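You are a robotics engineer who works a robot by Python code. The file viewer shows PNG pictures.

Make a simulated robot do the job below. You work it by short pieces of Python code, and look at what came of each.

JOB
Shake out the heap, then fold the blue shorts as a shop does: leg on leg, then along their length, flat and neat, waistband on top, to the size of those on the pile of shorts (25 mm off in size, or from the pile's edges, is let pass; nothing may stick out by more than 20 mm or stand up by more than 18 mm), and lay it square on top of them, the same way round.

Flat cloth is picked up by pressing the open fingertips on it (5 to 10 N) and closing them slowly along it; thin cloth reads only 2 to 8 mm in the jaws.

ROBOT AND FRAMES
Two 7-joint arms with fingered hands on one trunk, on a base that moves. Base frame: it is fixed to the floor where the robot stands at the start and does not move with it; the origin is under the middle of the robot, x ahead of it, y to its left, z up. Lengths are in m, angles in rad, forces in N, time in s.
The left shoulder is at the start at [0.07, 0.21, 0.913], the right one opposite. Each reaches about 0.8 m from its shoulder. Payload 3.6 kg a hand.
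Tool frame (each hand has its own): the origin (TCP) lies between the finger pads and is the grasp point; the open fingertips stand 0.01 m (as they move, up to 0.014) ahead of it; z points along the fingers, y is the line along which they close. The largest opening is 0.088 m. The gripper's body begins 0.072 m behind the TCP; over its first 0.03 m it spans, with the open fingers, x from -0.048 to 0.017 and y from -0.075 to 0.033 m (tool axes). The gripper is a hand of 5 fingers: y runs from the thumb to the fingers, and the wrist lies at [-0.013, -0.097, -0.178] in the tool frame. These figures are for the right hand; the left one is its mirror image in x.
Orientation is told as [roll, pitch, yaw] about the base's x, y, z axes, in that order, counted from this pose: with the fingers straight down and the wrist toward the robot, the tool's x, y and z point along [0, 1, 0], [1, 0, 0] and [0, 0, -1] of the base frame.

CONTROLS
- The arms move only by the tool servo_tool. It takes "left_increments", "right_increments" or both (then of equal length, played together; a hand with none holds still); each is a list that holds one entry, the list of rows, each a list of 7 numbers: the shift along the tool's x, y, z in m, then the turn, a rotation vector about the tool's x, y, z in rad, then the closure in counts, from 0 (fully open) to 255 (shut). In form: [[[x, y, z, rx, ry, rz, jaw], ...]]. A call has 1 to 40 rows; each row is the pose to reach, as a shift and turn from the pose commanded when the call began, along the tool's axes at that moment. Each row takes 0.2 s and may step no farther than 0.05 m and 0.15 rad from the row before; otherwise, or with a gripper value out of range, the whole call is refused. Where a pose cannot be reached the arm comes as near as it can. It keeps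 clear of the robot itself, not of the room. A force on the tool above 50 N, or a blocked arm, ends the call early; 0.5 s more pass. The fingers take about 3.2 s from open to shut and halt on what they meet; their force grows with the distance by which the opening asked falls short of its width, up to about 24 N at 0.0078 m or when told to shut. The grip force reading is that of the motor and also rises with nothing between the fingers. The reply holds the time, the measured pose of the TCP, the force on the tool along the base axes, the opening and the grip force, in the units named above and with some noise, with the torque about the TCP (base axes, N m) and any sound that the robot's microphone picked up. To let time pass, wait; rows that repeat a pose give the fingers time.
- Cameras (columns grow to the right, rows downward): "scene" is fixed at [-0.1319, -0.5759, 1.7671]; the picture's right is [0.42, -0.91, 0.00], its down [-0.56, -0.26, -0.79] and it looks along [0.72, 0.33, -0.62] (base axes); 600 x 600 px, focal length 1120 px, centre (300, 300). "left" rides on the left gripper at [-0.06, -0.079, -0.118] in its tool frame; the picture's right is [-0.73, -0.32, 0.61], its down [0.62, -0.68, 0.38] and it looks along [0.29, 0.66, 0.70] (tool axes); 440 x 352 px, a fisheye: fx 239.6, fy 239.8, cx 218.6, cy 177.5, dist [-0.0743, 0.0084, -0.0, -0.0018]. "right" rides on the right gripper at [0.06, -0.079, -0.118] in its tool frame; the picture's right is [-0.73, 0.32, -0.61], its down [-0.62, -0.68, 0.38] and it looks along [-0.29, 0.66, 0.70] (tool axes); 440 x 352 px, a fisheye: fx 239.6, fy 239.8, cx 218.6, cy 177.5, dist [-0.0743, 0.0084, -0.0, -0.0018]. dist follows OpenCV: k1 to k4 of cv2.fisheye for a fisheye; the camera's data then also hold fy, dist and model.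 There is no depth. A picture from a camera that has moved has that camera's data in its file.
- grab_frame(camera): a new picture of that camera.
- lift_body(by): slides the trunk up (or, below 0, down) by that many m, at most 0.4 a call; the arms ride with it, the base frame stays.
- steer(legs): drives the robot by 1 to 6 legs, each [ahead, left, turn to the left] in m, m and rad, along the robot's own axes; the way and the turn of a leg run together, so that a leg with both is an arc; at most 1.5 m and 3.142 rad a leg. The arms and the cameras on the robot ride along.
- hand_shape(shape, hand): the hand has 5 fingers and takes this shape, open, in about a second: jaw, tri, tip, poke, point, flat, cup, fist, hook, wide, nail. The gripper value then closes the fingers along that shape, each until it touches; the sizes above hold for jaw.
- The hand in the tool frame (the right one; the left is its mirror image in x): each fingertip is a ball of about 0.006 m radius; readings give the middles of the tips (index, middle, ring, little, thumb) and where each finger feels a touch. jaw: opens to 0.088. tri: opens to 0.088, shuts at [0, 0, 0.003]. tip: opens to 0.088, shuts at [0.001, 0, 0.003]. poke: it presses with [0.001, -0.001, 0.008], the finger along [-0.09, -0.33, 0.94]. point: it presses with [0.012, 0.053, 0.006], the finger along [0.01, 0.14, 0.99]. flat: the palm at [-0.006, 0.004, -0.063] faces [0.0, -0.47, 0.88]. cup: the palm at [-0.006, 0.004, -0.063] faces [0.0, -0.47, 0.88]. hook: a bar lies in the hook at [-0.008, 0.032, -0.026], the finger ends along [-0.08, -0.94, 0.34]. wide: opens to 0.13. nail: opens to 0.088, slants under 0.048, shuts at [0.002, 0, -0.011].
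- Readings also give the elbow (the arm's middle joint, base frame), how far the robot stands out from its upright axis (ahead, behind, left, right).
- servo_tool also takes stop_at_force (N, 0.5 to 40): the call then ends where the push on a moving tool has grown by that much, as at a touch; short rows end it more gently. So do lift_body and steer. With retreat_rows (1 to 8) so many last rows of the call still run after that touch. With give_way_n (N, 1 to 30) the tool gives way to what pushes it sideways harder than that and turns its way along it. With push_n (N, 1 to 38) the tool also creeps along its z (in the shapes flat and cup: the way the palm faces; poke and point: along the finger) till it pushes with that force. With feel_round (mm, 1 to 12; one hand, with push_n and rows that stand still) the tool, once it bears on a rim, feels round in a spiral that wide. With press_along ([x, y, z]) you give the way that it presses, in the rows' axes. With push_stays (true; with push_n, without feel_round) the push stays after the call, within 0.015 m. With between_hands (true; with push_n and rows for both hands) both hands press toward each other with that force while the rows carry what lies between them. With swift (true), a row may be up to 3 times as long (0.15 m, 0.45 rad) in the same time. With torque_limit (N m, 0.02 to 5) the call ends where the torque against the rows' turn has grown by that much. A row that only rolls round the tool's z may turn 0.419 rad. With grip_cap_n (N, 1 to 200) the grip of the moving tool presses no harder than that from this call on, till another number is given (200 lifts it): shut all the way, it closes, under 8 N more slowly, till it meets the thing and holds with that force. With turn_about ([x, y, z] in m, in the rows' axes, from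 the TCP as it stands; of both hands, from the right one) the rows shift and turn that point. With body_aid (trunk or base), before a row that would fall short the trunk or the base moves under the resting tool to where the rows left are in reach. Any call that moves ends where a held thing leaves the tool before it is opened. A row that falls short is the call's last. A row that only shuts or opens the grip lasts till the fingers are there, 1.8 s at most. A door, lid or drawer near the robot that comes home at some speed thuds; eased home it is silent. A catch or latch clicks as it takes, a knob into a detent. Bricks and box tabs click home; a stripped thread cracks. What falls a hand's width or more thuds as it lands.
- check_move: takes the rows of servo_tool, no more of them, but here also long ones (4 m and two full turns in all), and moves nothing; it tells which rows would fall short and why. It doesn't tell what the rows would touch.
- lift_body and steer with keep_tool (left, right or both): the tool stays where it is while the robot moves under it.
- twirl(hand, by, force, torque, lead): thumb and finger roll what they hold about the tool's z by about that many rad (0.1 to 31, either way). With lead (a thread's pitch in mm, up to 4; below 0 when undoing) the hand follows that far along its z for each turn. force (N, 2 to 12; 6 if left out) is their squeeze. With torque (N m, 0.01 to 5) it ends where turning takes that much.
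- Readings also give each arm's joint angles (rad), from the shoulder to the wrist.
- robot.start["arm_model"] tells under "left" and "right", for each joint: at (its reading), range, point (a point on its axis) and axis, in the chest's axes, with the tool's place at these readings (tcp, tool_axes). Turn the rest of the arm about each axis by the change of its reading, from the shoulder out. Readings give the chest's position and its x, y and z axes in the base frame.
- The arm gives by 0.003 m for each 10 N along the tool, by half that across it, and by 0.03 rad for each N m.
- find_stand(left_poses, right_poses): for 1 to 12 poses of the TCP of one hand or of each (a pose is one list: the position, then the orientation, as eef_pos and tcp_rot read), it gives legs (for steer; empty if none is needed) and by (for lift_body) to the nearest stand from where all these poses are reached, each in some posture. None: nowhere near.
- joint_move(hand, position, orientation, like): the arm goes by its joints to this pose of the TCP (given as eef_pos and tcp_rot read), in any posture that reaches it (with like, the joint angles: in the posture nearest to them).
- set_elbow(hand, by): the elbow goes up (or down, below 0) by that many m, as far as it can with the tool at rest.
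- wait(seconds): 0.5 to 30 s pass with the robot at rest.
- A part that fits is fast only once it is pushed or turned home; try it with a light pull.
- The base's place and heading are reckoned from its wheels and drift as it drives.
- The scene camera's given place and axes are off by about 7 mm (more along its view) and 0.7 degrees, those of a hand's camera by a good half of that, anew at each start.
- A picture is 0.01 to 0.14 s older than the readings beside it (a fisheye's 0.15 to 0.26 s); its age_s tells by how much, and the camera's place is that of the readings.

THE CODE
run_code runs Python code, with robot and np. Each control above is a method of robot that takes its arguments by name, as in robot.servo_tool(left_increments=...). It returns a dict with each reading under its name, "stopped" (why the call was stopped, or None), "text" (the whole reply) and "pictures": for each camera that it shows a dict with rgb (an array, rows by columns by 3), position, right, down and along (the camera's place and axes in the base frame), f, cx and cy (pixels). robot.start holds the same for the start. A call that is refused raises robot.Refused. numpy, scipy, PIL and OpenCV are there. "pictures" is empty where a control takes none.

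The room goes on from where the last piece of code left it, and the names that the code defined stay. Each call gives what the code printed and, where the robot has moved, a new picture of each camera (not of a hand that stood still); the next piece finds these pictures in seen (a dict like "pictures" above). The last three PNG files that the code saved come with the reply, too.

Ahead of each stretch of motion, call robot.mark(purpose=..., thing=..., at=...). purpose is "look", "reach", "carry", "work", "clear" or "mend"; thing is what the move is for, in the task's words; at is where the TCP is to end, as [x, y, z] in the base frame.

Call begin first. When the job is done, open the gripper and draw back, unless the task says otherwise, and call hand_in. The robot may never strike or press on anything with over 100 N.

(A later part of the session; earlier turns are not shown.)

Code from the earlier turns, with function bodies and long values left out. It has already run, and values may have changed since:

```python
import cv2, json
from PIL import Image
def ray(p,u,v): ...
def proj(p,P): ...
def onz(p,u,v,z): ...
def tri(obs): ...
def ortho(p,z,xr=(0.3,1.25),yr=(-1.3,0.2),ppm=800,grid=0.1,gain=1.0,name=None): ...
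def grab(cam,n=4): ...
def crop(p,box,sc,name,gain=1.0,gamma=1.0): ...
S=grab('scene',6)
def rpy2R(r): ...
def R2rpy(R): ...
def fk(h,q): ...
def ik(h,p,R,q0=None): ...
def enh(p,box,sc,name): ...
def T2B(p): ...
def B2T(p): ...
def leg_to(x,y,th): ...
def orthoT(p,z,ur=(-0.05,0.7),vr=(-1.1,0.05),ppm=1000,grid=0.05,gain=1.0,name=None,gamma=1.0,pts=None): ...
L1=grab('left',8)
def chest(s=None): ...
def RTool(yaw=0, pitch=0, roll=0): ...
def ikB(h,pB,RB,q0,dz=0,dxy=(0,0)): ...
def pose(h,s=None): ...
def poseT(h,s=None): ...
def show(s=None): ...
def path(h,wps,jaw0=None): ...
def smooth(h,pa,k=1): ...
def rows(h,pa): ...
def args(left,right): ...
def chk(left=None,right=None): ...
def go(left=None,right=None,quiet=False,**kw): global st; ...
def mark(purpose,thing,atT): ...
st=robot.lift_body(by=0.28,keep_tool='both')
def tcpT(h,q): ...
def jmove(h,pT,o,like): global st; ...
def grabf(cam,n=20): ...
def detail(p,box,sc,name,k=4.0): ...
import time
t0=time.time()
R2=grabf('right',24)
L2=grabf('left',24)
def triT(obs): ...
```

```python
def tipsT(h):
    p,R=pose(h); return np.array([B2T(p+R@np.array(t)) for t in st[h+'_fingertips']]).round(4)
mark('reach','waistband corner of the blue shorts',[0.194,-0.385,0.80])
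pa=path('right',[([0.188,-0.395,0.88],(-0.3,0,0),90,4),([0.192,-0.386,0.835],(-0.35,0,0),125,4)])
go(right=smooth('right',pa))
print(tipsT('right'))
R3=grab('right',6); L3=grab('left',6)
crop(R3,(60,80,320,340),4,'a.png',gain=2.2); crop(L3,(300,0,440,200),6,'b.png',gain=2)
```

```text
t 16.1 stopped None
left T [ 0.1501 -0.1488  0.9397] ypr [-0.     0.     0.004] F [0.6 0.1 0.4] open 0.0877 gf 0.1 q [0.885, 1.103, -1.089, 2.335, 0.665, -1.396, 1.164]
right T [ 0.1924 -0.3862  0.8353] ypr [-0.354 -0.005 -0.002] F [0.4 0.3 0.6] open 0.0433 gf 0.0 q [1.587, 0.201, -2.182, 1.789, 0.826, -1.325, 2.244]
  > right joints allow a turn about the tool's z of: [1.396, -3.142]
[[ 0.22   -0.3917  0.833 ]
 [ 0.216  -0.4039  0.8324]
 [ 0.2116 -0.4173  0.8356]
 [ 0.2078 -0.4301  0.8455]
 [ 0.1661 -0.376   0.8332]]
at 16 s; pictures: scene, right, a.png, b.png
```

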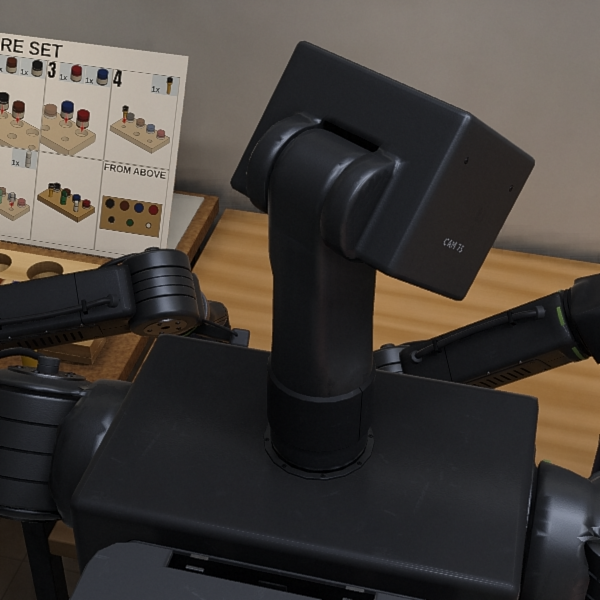

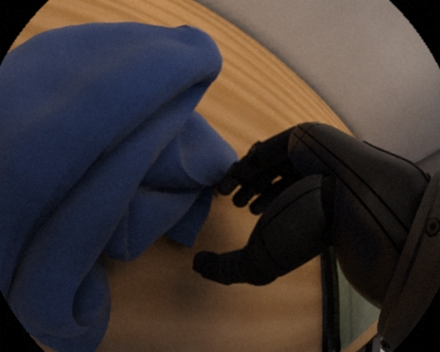

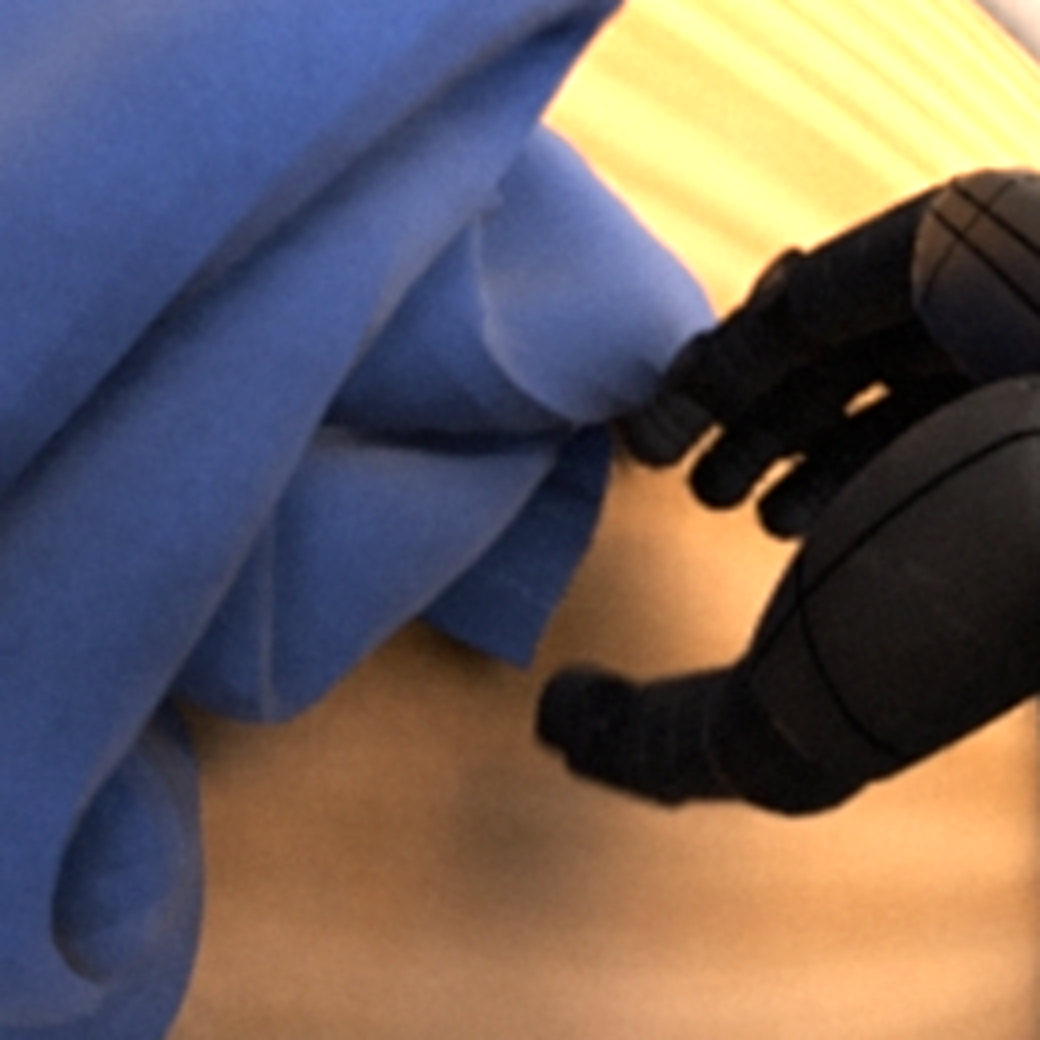

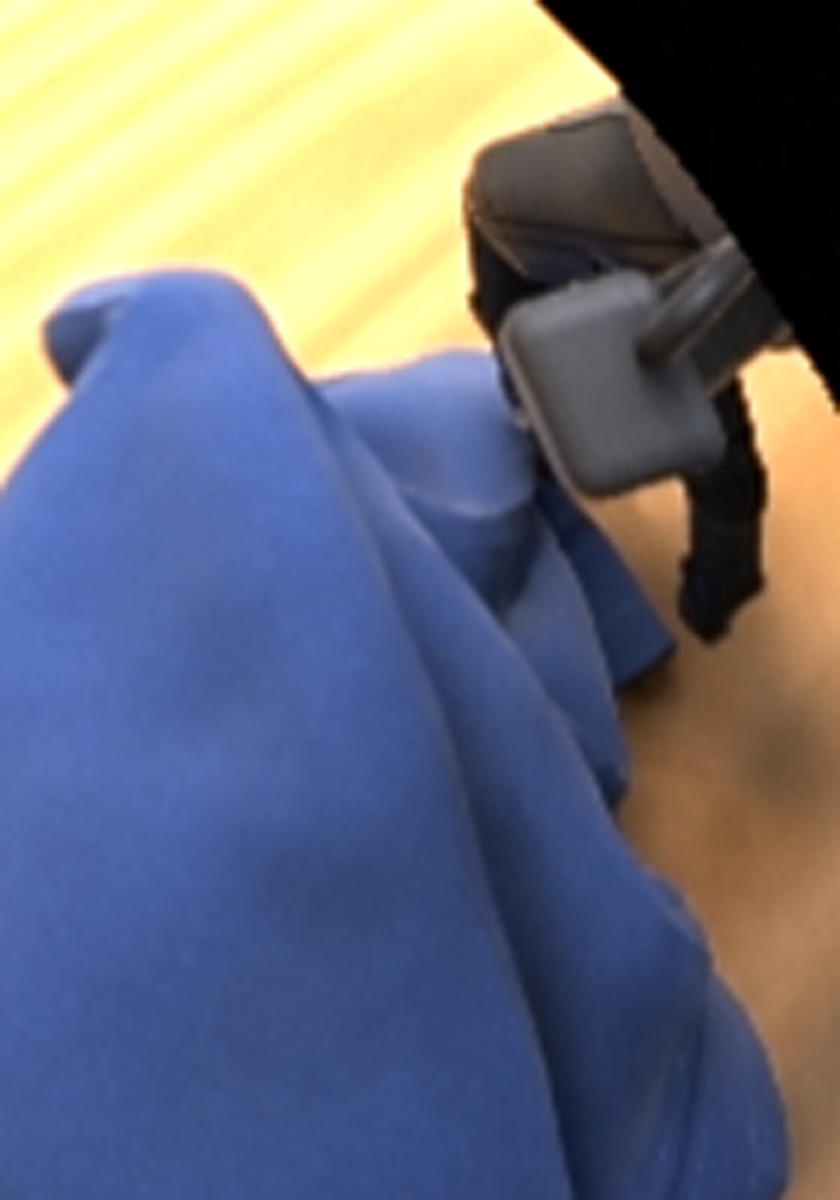

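```python
print(triT([(R2,612/7,90+715/7),(L2,340+436/6,50+346/6),(R3,60+528/4,80+668/4)]))
print(triT([(R2,612/7,90+715/7),(R3,60+528/4,80+668/4)]))
print('fingertip px',[proj(R3,T2B(t)).round(1) for t in tipsT('right')], [( (proj(R3,T2B(t))-[60,80])*4).round() for t in tipsT('right')])
print('thumb in L',(proj(L3,T2B(tipsT('right')[4]))-[300,0])*6)
orthoT(R3,0.791,ur=(0.12,0.30),vr=(-0.46,-0.28),ppm=4000,grid=0.01,gain=2.5,name='a.png',pts=tipsT('right')[[0,1,2,4]])
```

```text
(array([ 0.1853, -0.391 ,  0.7957]), [0.001, 0.0035, 0.0032])
(array([ 0.1828, -0.3916,  0.8006]), [0.0005, 0.0005])
fingertip px [array([220.5, 189.6]), array([232.9, 200. ]), array([249. , 209.2]), array([270.3, 214.3]), array([195.9, 260.3])] [array([642., 438.]), array([691., 480.]), array([756., 517.]), array([841., 537.]), array([544., 721.])]
thumb in L [722.50096988 618.07356453]
at 16 s; pictures: a.png
```

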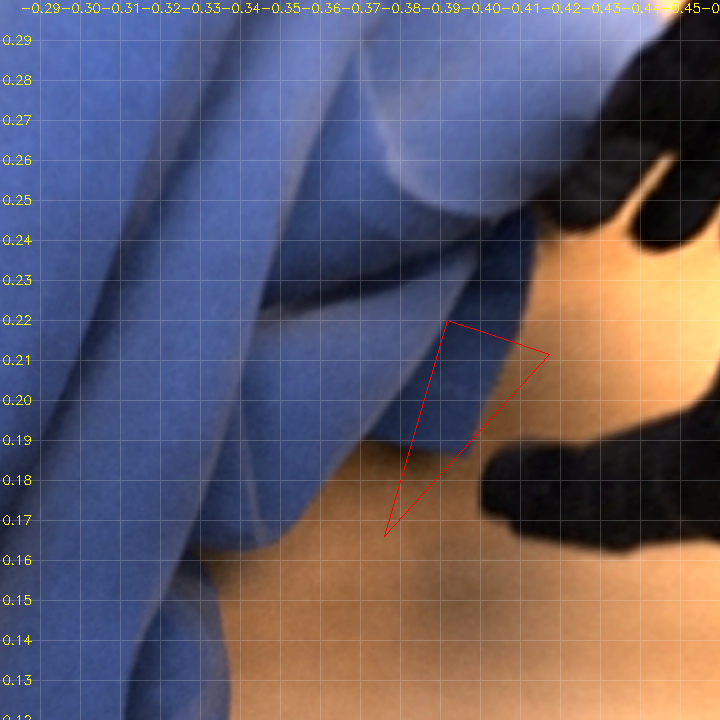

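```python
go(right=path('right',[([0.190,-0.383,0.815],None,None,2),([0.190,-0.383,0.78],None,None,8)]),stop_at_force=5)
print(tipsT('right'))
R4=grab('right',4); crop(R4,(60,80,320,340),4,'a.png',gain=2.5)
```

```text
t 19.6 stopped stopped in row 10 (right hand): the force on the tool changed by as much as was asked; the commanded pose now lies on the row's line, as far along as the tool got
left T [ 0.1504 -0.149   0.9394] ypr [-0.     0.     0.002] F [ 0.1 -0.   0.3] open 0.0877 gf 0.1 q [0.883, 1.101, -1.091, 2.332, 0.663, -1.395, 1.164]
right T [ 0.1909 -0.3827  0.7925] ypr [-0.354 -0.011  0.   ] F [-0.5  0.4  1.8] open 0.044 gf 0.0 q [1.487, 0.155, -2.222, 1.691, 0.754, -1.29, 2.278]
  > right joints allow a turn about the tool's z of: [1.396, -3.142]
  > stopped in row 10 (right hand): the force on the tool changed by as much as was asked; the commanded pose now lies on the row's line, as far along as the tool got
[[ 0.2185 -0.3883  0.7904]
 [ 0.2144 -0.4004  0.7897]
 [ 0.2101 -0.4138  0.7929]
 [ 0.2062 -0.4267  0.8028]
 [ 0.1638 -0.3731  0.7907]]
at 20 s; pictures: scene, right, a.png
```

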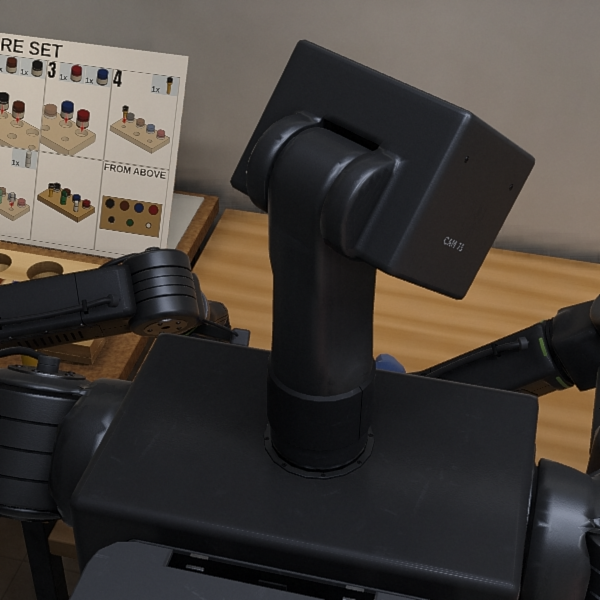

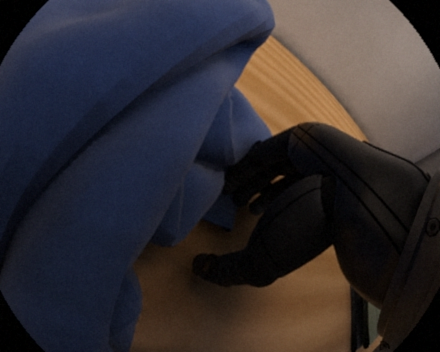

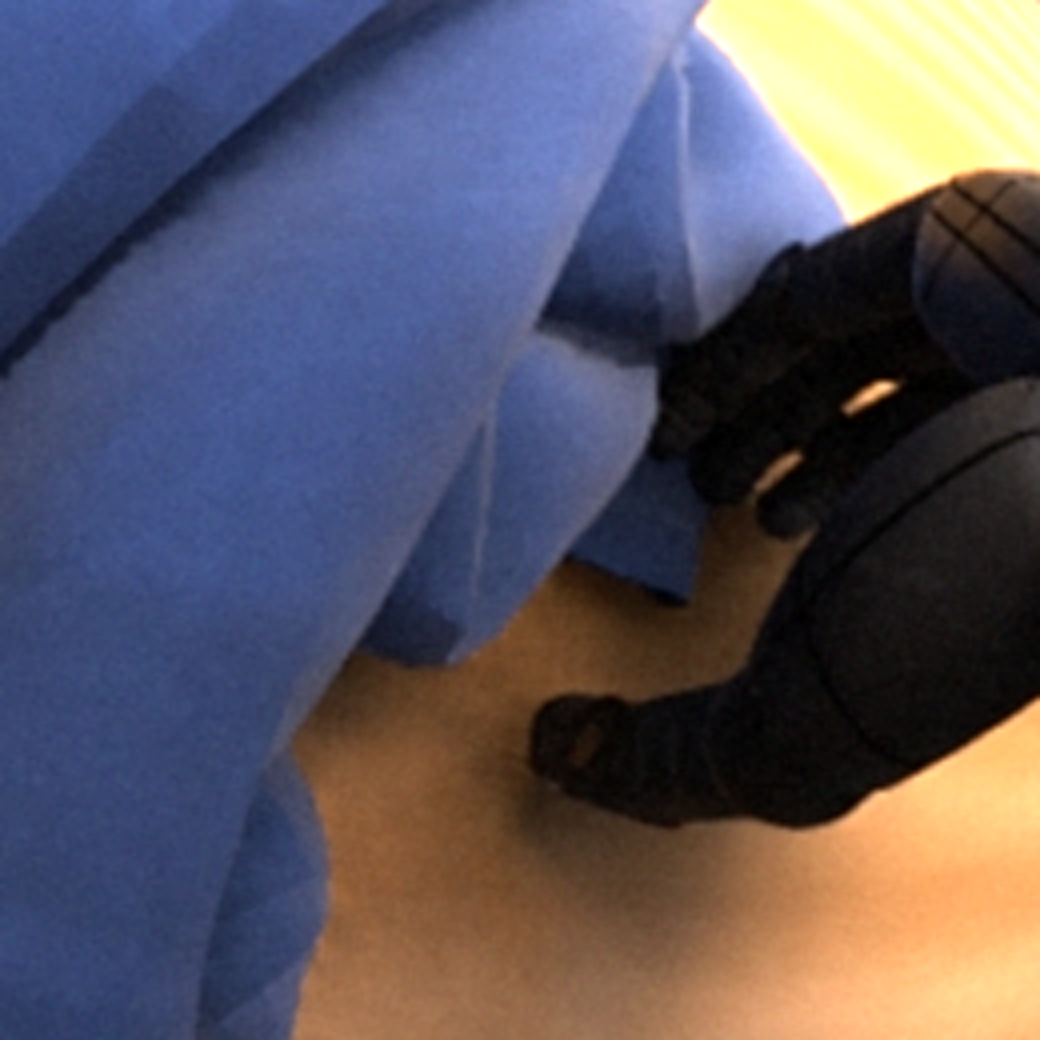

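```python
ZT=0.782
mark('work','pinch the waistband corner',[0.19,-0.383,0.792])
go(right=path('right',[(None,None,125,2),(None,None,255,10),(None,None,255,2)]),push_n=6)
print(st['text'])
R4=grab('right',4); crop(R4,(60,80,320,340),4,'a.png',gain=2.5)
```

```text
t 24.3 stopped None
left T [ 0.1499 -0.1492  0.9398] ypr [-0.     0.     0.004] F [ 0.1 -0.   0.3] open 0.0877 gf 0.0 q [0.883, 1.101, -1.091, 2.332, 0.663, -1.395, 1.164]
right T [ 0.1906 -0.3833  0.7912] ypr [-0.356 -0.011  0.002] F [ 0.9 -1.8  6.8] open 0.0033 gf 23.8 q [1.482, 0.157, -2.22, 1.686, 0.749, -1.288, 2.276]
  > right joints allow a turn about the tool's z of: [1.396, -3.142]
time: 24.3
left_eef_pos: [0.6784, -0.1152, 0.9398]
left_tcp_rot: [0.004, 0.0, 0.19]
left_wrist_force: [0.1, 0.0, 0.3]
left_mean force: [0.23, 0.15, 0.37]
left_torque: [0.0, 0.04, 0.01]
left_opening: 0.0877
left_grip_force: 0.0
left_shape: jaw
left_fingertips: [[-0.0049, 0.0491, 0.0033], [0.009, 0.0493, 0.0039], [0.0228, 0.0499, -0.0001], [0.0357, 0.0479, -0.0154], [0.001, -0.0505, 0.0006]]
left_joint angles: [0.883, 1.101, -1.091, 2.332, 0.663, -1.395, 1.164]
left_elbow: [0.387, 0.0971, 1.101]
right_eef_pos: [0.7626, -0.3374, 0.7912]
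right_tcp_rot: [0.002, -0.011, -0.166]
right_wrist_force: [1.2, -1.6, 6.8]
right_mean force: [0.61, -0.25, 5.56]
right_torque: [0.0, 0.02, -0.07]
right_opening: 0.0033
right_grip_force: 23.8
right_shape: jaw
right_fingertips: [[0.0109, 0.005, 0.0018], [-0.0088, 0.0067, 0.0023], [-0.0226, 0.0041, -0.0007], [-0.0365, 0.0051, -0.0104], [0.002, 0.0002, -0.0002]]
right_joint angles: [1.482, 0.157, -2.22, 1.686, 0.749, -1.288, 2.276]
right_elbow: [0.69, -0.564, 1.148]
right joints allow a turn about the tool's z of: [1.396, -3.142]
trunk travel left (down, up): [-0.729, 0.211]
robot x, y, heading: [0.2722, -0.405, 0.19]
stands out: [0.53, 0.27, 0.54, 0.3]
chest position: [0.2803, -0.404, 1.1929]
chest axes: [[0.9813, 0.1925, -0.002], [-0.1925, 0.9813, -0.0005], [0.0019, 0.0009, 1.0]]
at 24 s; pictures: scene, right, a.png
```

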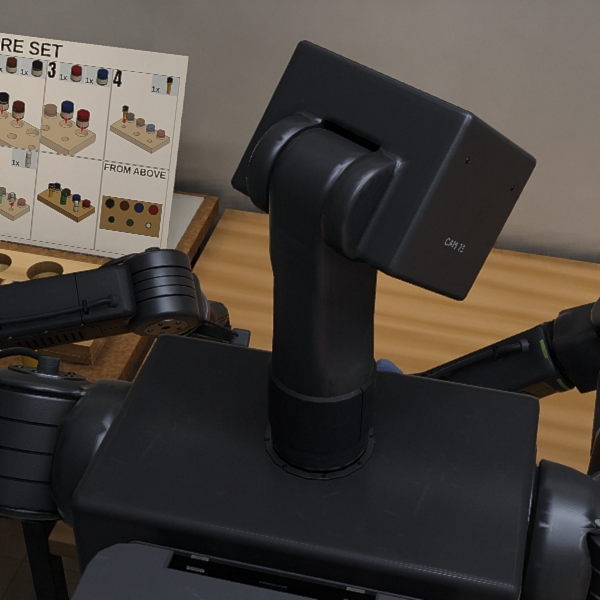

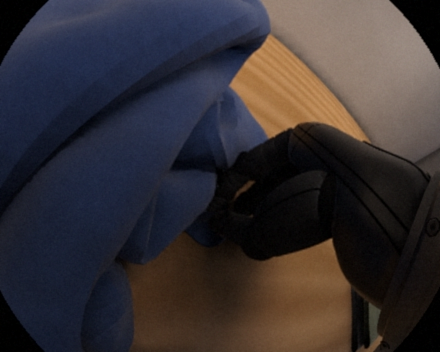

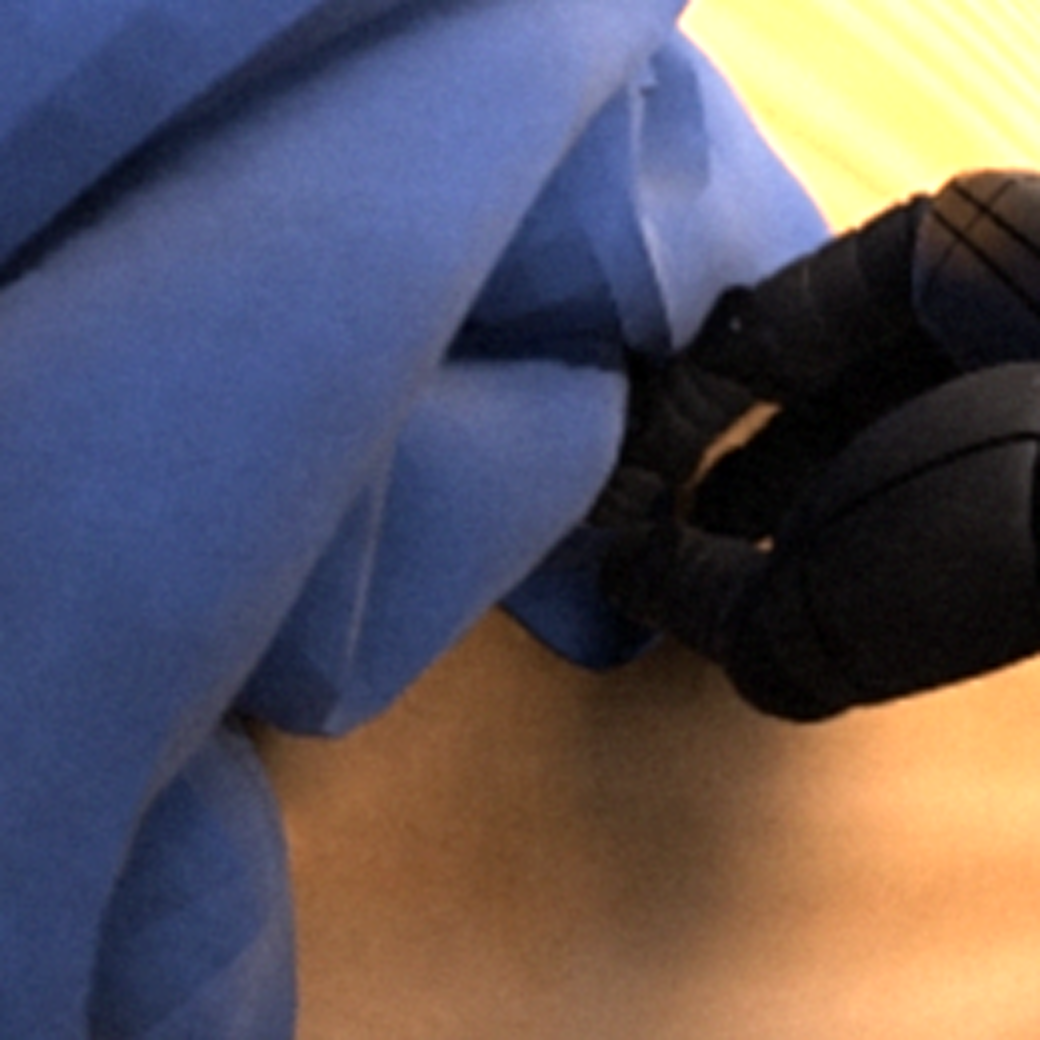

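```python
mark('work','lift and shake out the blue shorts',[0.18,-0.39,0.85])
go(right=path('right',[([0.188,-0.385,0.81],None,None,2),([0.18,-0.39,0.85],None,None,3)]))
print(st['right_fingertips'])
R4=grab('right',4); crop(R4,(60,80,320,340),4,'a.png',gain=2.5)
L4=grab('left',4); crop(L4,(280,0,440,200),6,'b.png',gain=2)
```

```text
t 25.9 stopped None
left T [ 0.1503 -0.1489  0.9399] ypr [-0.     0.     0.002] F [0.2 0.1 0.4] open 0.0877 gf 0.2 q [0.885, 1.103, -1.089, 2.334, 0.665, -1.396, 1.164]
right T [ 0.1803 -0.3892  0.848 ] ypr [-0.354 -0.005  0.   ] F [-0.1  0.9 -0.7] open 0.0015 gf 23.8 q [1.609, 0.225, -2.168, 1.864, 0.831, -1.365, 2.265]
  > right joints allow a turn about the tool's z of: [1.571, -1.396]
[[0.0122, 0.0057, 0.0018], [-0.0103, 0.008, 0.0022], [-0.0233, 0.003, 0.0002], [-0.0356, 0.0047, -0.0099], [0.0002, 0.0018, -0.0008]]
at 26 s; pictures: scene, right, a.png, b.png
```

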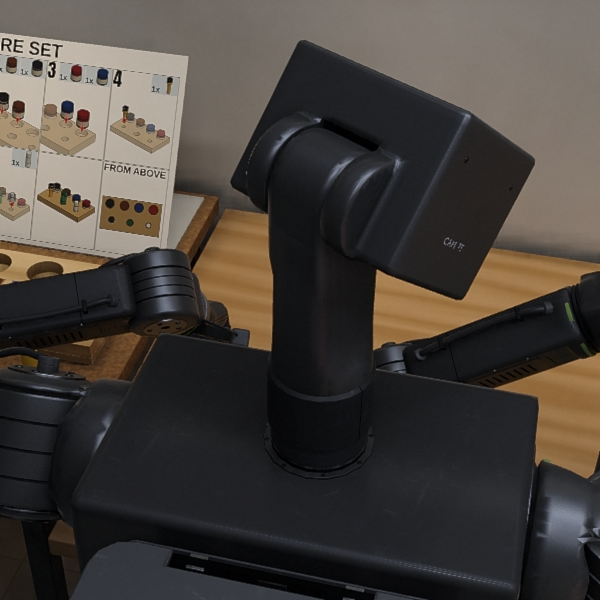

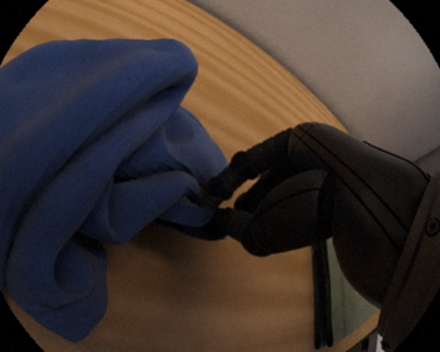

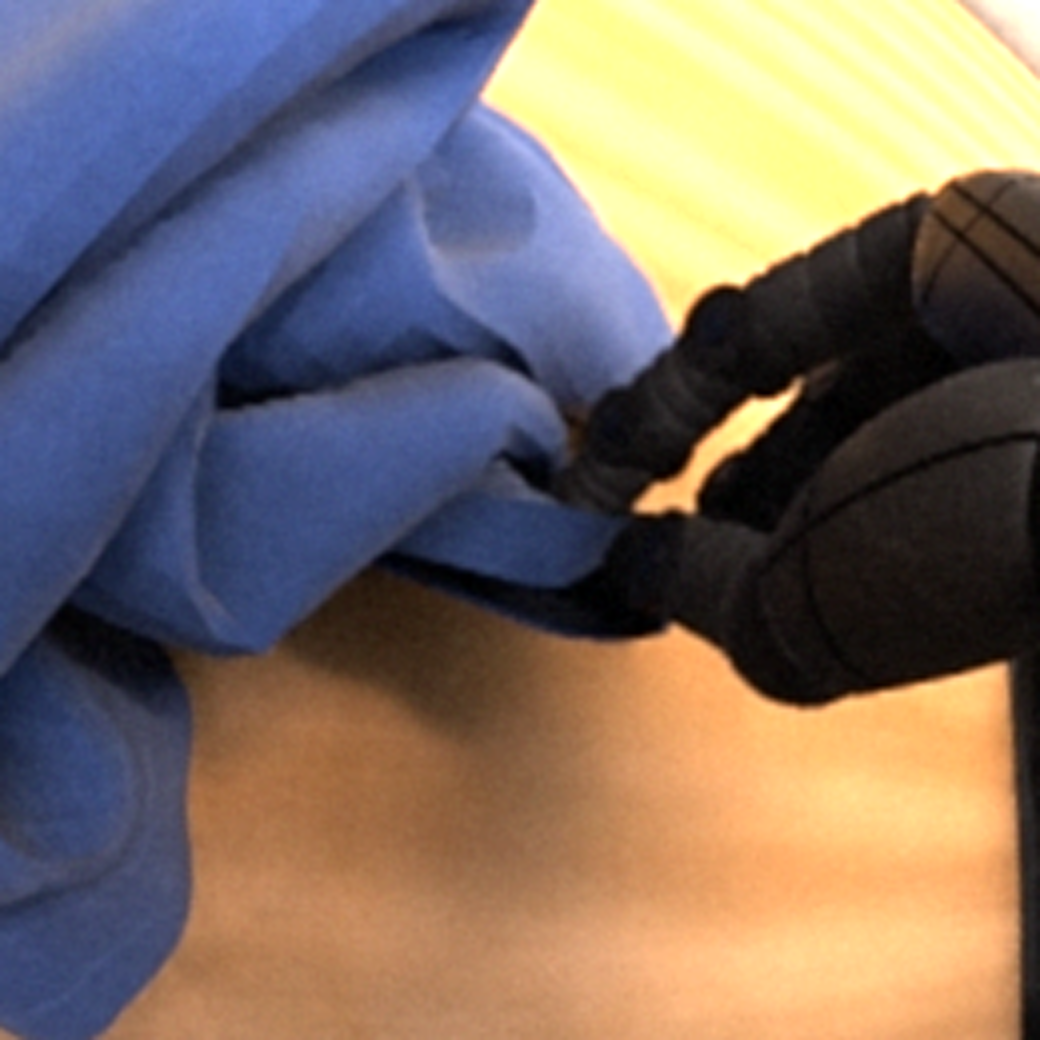

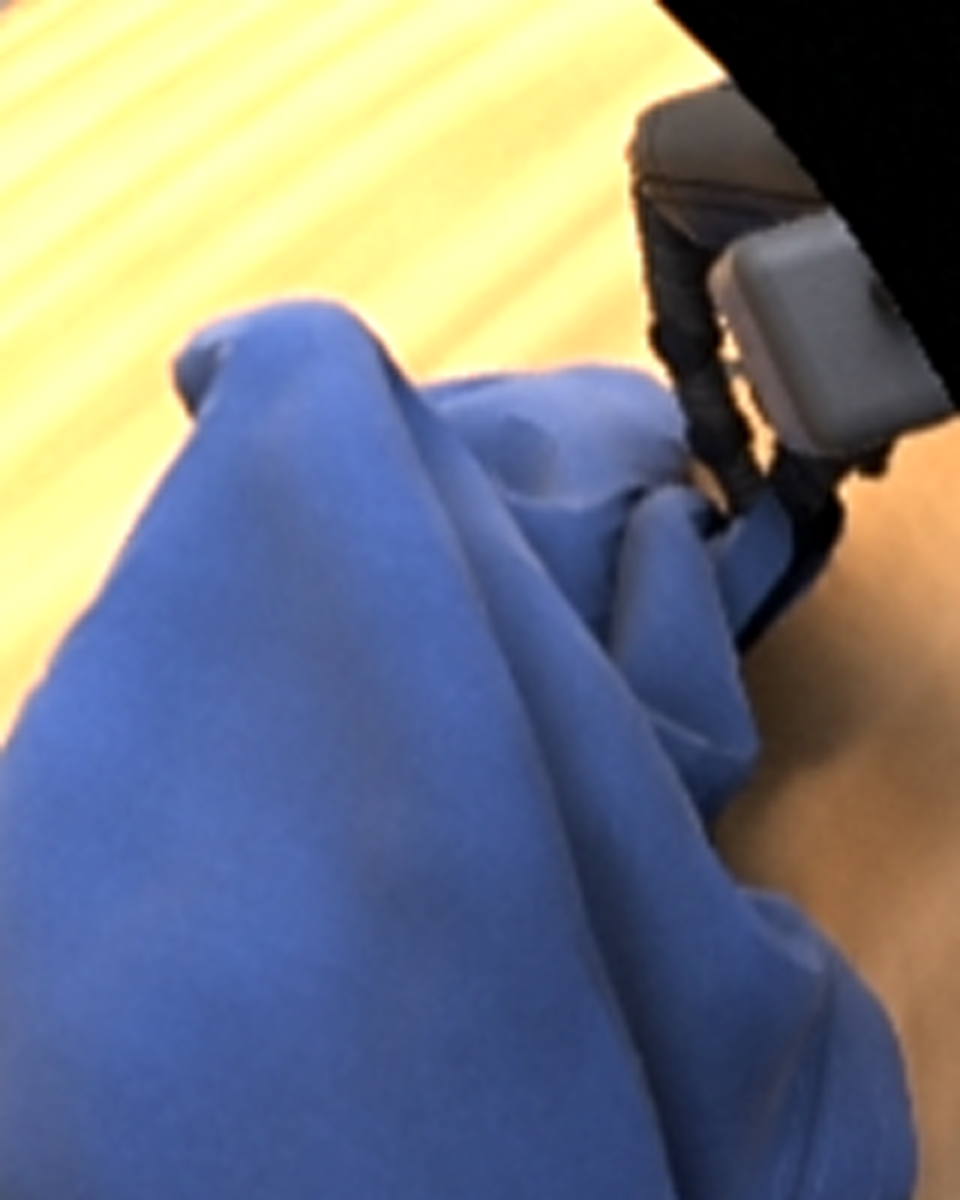

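```python
pr=path('right',[([0.19,-0.39,0.95],(-0.2,-0.15,0),None,4),([0.24,-0.38,1.15],(0.0,-0.5,0),None,6),([0.27,-0.37,1.43],(0.1,-0.95,0),None,8)])
pl=path('left',[([0.14,-0.10,0.98],(-0.1,-0.2,0),None,6),([0.14,-0.10,1.05],(-0.4,-0.85,0),None,12)])
chk(left=pl,right=pr)
q=st['left_joint angles']
for a in pl[::4]+[pl[-1]]:
    q,e=ikB('left',a[0],a[1],q); print(q.round(2),round(e,4),tcpT('left',q)[1].round(2))
```

```text
every row is in reach
left fingertips at the last pose, as now bent (base frame): [[0.691, -0.082, 1.085], [0.696, -0.069, 1.086], [0.696, -0.055, 1.088], [0.686, -0.039, 1.097], [0.628, -0.063, 1.012]]
right fingertips at the last pose, as now bent (base frame): [[0.839, -0.298, 1.433], [0.847, -0.318, 1.435], [0.847, -0.332, 1.432], [0.844, -0.346, 1.44], [0.838, -0.309, 1.432]]
[ 0.88  1.15 -1.08  2.36  0.66 -1.35  1.15] 0.0 [-0.1   0.12  1.11]
[ 0.85  1.37 -1.06  2.44  0.62 -1.12  1.13] 0.0 [-0.15  0.15  1.15]
[ 1.09  1.55 -1.36  2.48  0.43 -0.81  1.23] 0.0046 [-0.19  0.16  1.18]
[ 1.26  1.66 -1.61  2.48  0.02 -0.53  1.48] 0.0078 [-0.23  0.16  1.19]
[ 1.37  1.73 -1.8   2.48 -0.64 -0.43  1.98] 0.0006 [-0.25  0.16  1.19]
[ 1.4   1.74 -1.85  2.47 -0.83 -0.43  2.13] 0.0 [-0.25  0.16  1.19]
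at 30 s; pictures: scene
```

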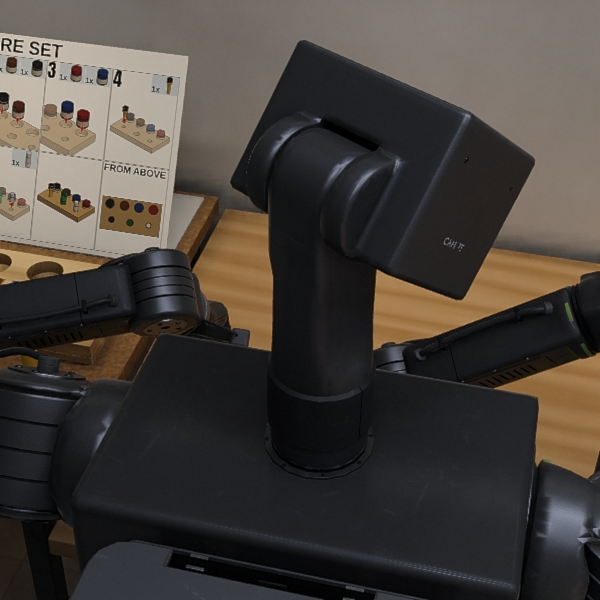

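```python
pr=path('right',[([0.19,-0.385,0.95],(-0.2,-0.15,0),None,5),([0.25,-0.36,1.15],(0.0,-0.5,0),None,8),([0.30,-0.37,1.43],(0.1,-0.95,0),None,10)])
pl=path('left',[([0.15,-0.10,0.98],(-0.1,-0.2,0),None,7),([0.16,-0.09,1.06],(-0.45,-0.75,0),None,14)])
mark('work','lift and shake out the blue shorts',[0.30,-0.37,1.43])
go(left=smooth('left',pl,2),right=smooth('right',pr,2))
```

```text
t 35.4 stopped None
left T [ 0.1596 -0.0901  1.0602] ypr [-0.448 -0.75  -0.005] F [ 0.9  0.5 -3.4] open 0.0877 gf 0.1 q [1.049, 1.728, -1.365, 2.388, -0.539, -0.25, 1.99]
right T [ 0.301  -0.3699  1.4296] ypr [ 0.098 -0.944  0.005] F [-0.2  1.9 -4. ] open 0.0015 gf 23.8 q [2.569, 0.363, -1.993, 1.641, 0.876, -0.969, 1.597]
  > left joints allow a turn about the tool's z of: [0.175, -0.349]
  > right joints allow a turn about the tool's z of: [1.571, -0.698]
at 35 s; pictures: scene, right, left
```

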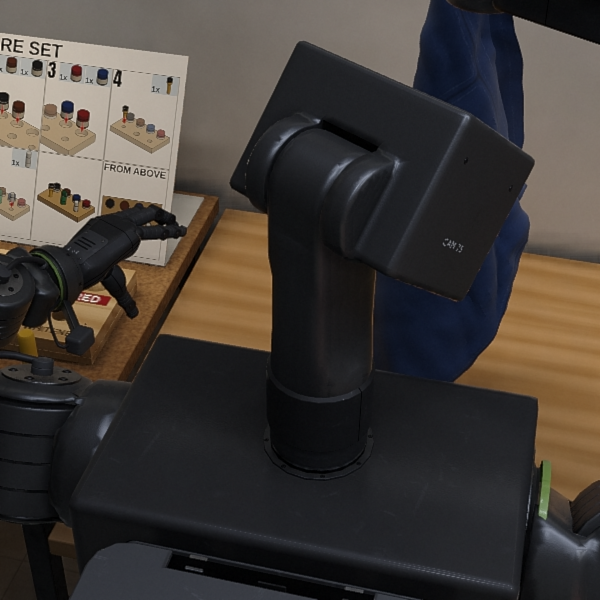

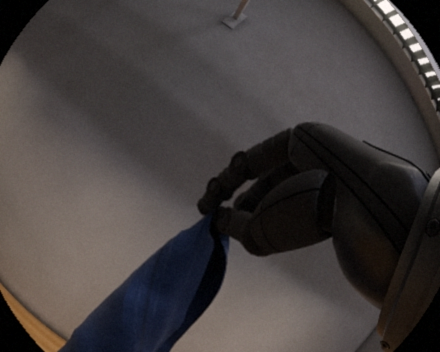

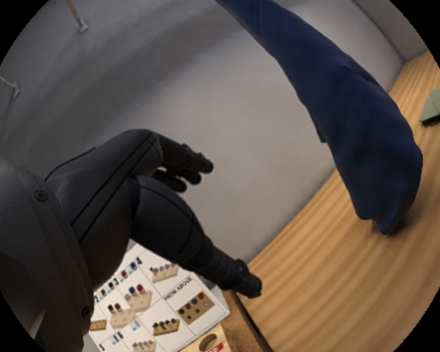

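```python
def view(p,tgtT,fov=0.5,size=(900,1100),name=None,gain=2.0,gamma=0.8,det=0):
    # upright pinhole view toward a point; returns a camera dict
    o=np.array(p['position']); a=T2B(tgtT)-o; a/=np.linalg.norm(a)
    r=np.cross(a,[0,0,1.]); r/=np.linalg.norm(r); d=np.cross(a,r)
    W,H=size; f=H/2/np.tan(fov)
    X,Y=np.meshgrid((np.arange(W)-W/2)/f,(np.arange(H)-H/2)/f)
    D=a+X[...,None]*r+Y[...,None]*d
    uv=proj(p,o+D).astype(np.float32)
    src=p.get('f32',p['rgb'].astype(np.float32))
    im=cv2.remap(src,uv[...,0],uv[...,1],cv2.INTER_CUBIC).clip(0,255)
    if det:
        g=np.log(im.mean(2)+3); dd=g-cv2.GaussianBlur(g,(0,0),3*f/240); im=im*np.exp(np.clip(det*dd,-0.7,0.7))[...,None]
    out=(np.clip(im*gain/255,0,1)**gamma*255).astype(np.uint8)
    if name: Image.fromarray(out).save(name)
    return dict(position=o,right=r,down=d,along=a,f=f,cx=W/2,cy=H/2,rgb=out)
L5=grabf('left',10); R5=grabf('right',6); S5=grabf('scene',3)
VL5=view(L5,[0.3,-0.37,1.05],fov=0.72,size=(700,1300),name='a.png',gain=2.5,det=2)
VR5=view(R5,[0.3,-0.37,1.36],fov=0.6,size=(800,900),name='b.png',gain=2.5,det=2)
crop(S5,(360,0,560,400),3,'c.png',gain=3)
```

```text
at 39 s; pictures: a.png, b.png, c.png
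```

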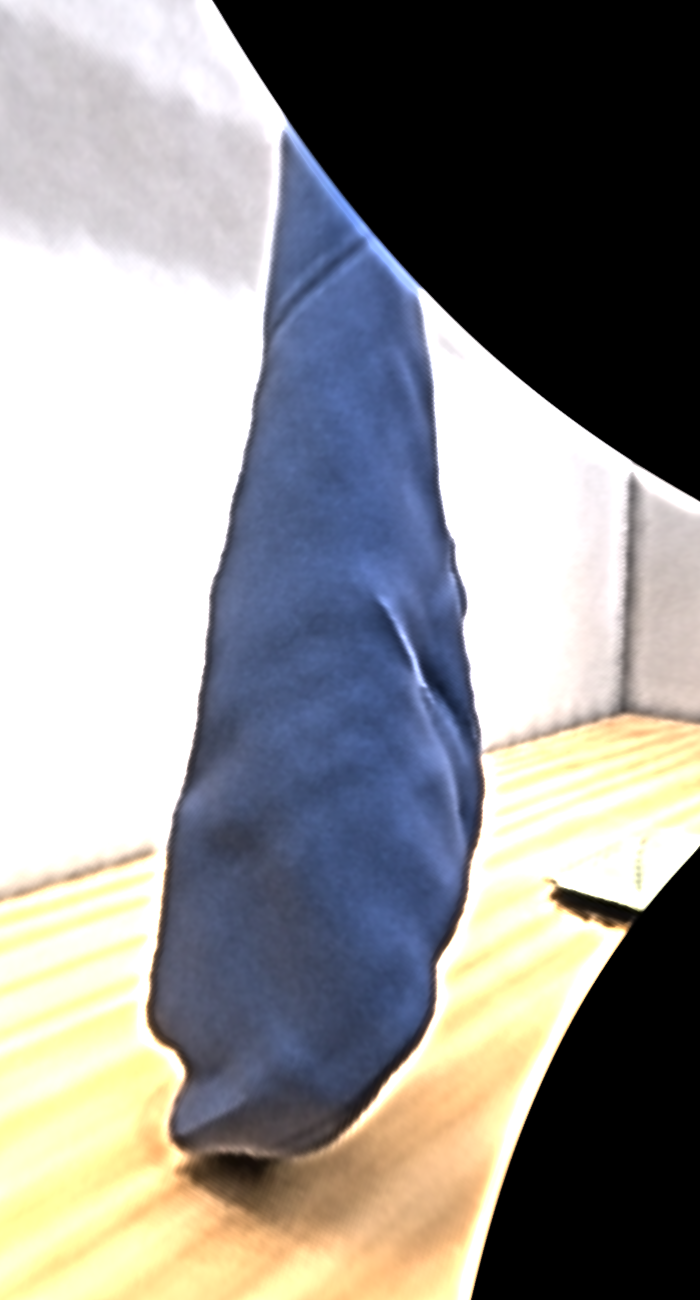

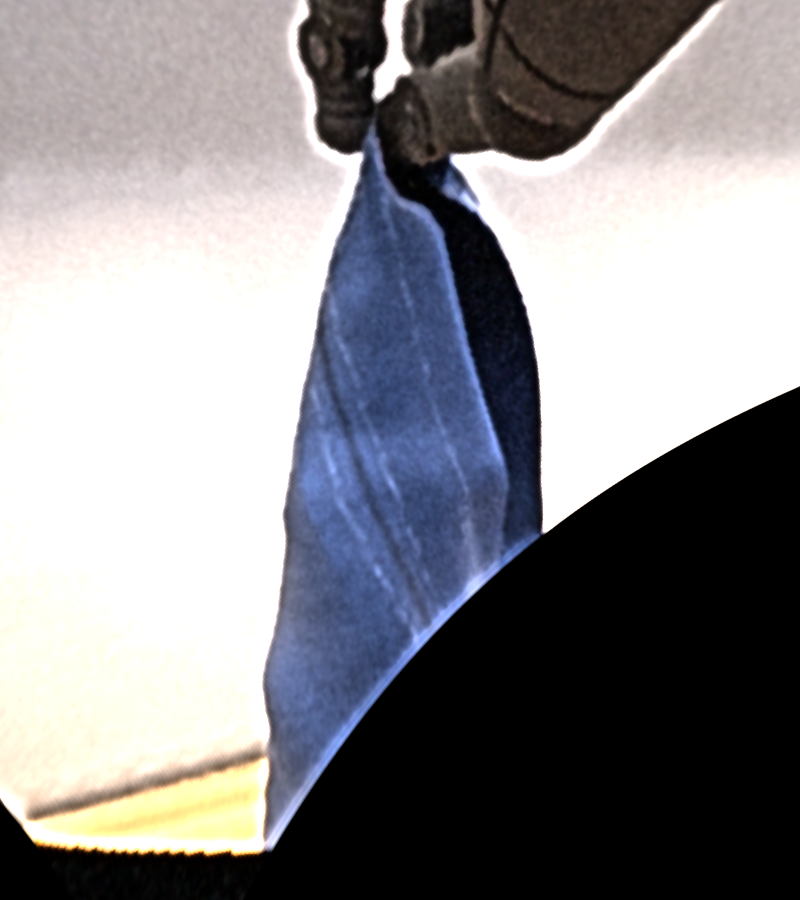

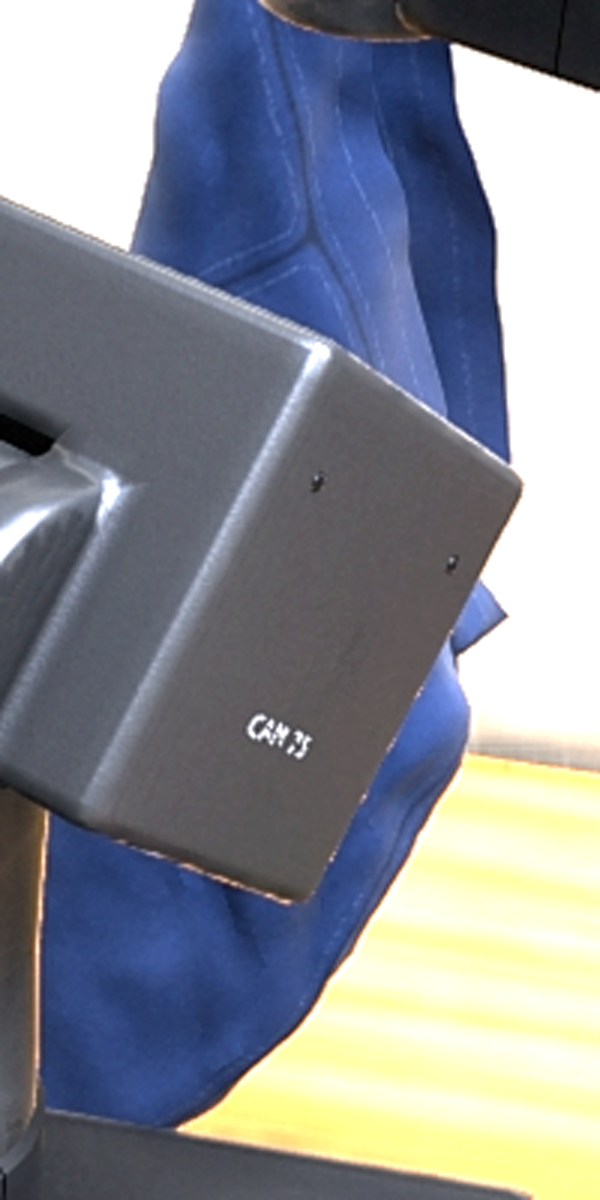

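```python
for z in (1.02,1.05,1.08,1.11): 
    P=onz(S5,529,205,z); print(z,B2T(P).round(3),proj(VL5,P).round(), round(np.linalg.norm(P-pose('right')[0]),3))
print(triT([(S5,529,205),(VL5,465,605)]))
print('centre seam',triT([(S5,360+312/3,242/3),(VL5,372,236)]))
print('grip in scene',proj(S5,pose('right')[0]))
L5=grabf('left',10)
view(L5,[0.3,-0.42,1.05],fov=0.35,size=(900,900),name='a.png',gain=2.8,det=2)
S6=grabf('scene',3); crop(S6,(400,0,560,300),4,'b.png',gain=3)
```

```text
1.02 [ 0.441 -0.449  1.02 ] [295. 668.] 0.44
1.05 [ 0.394 -0.449  1.05 ] [337. 632.] 0.399
1.08 [ 0.347 -0.449  1.08 ] [385. 592.] 0.361
1.11 [ 0.3   -0.449  1.11 ] [441. 545.] 0.329
(array([ 0.3003, -0.4555,  1.0879]), [0.0194, 0.0194])
centre seam (array([ 0.279 , -0.3672,  1.2588]), [0.0025, 0.0025])
grip in scene [ 485.43385426 -103.47040915]
at 42 s; pictures: a.png, b.png
```

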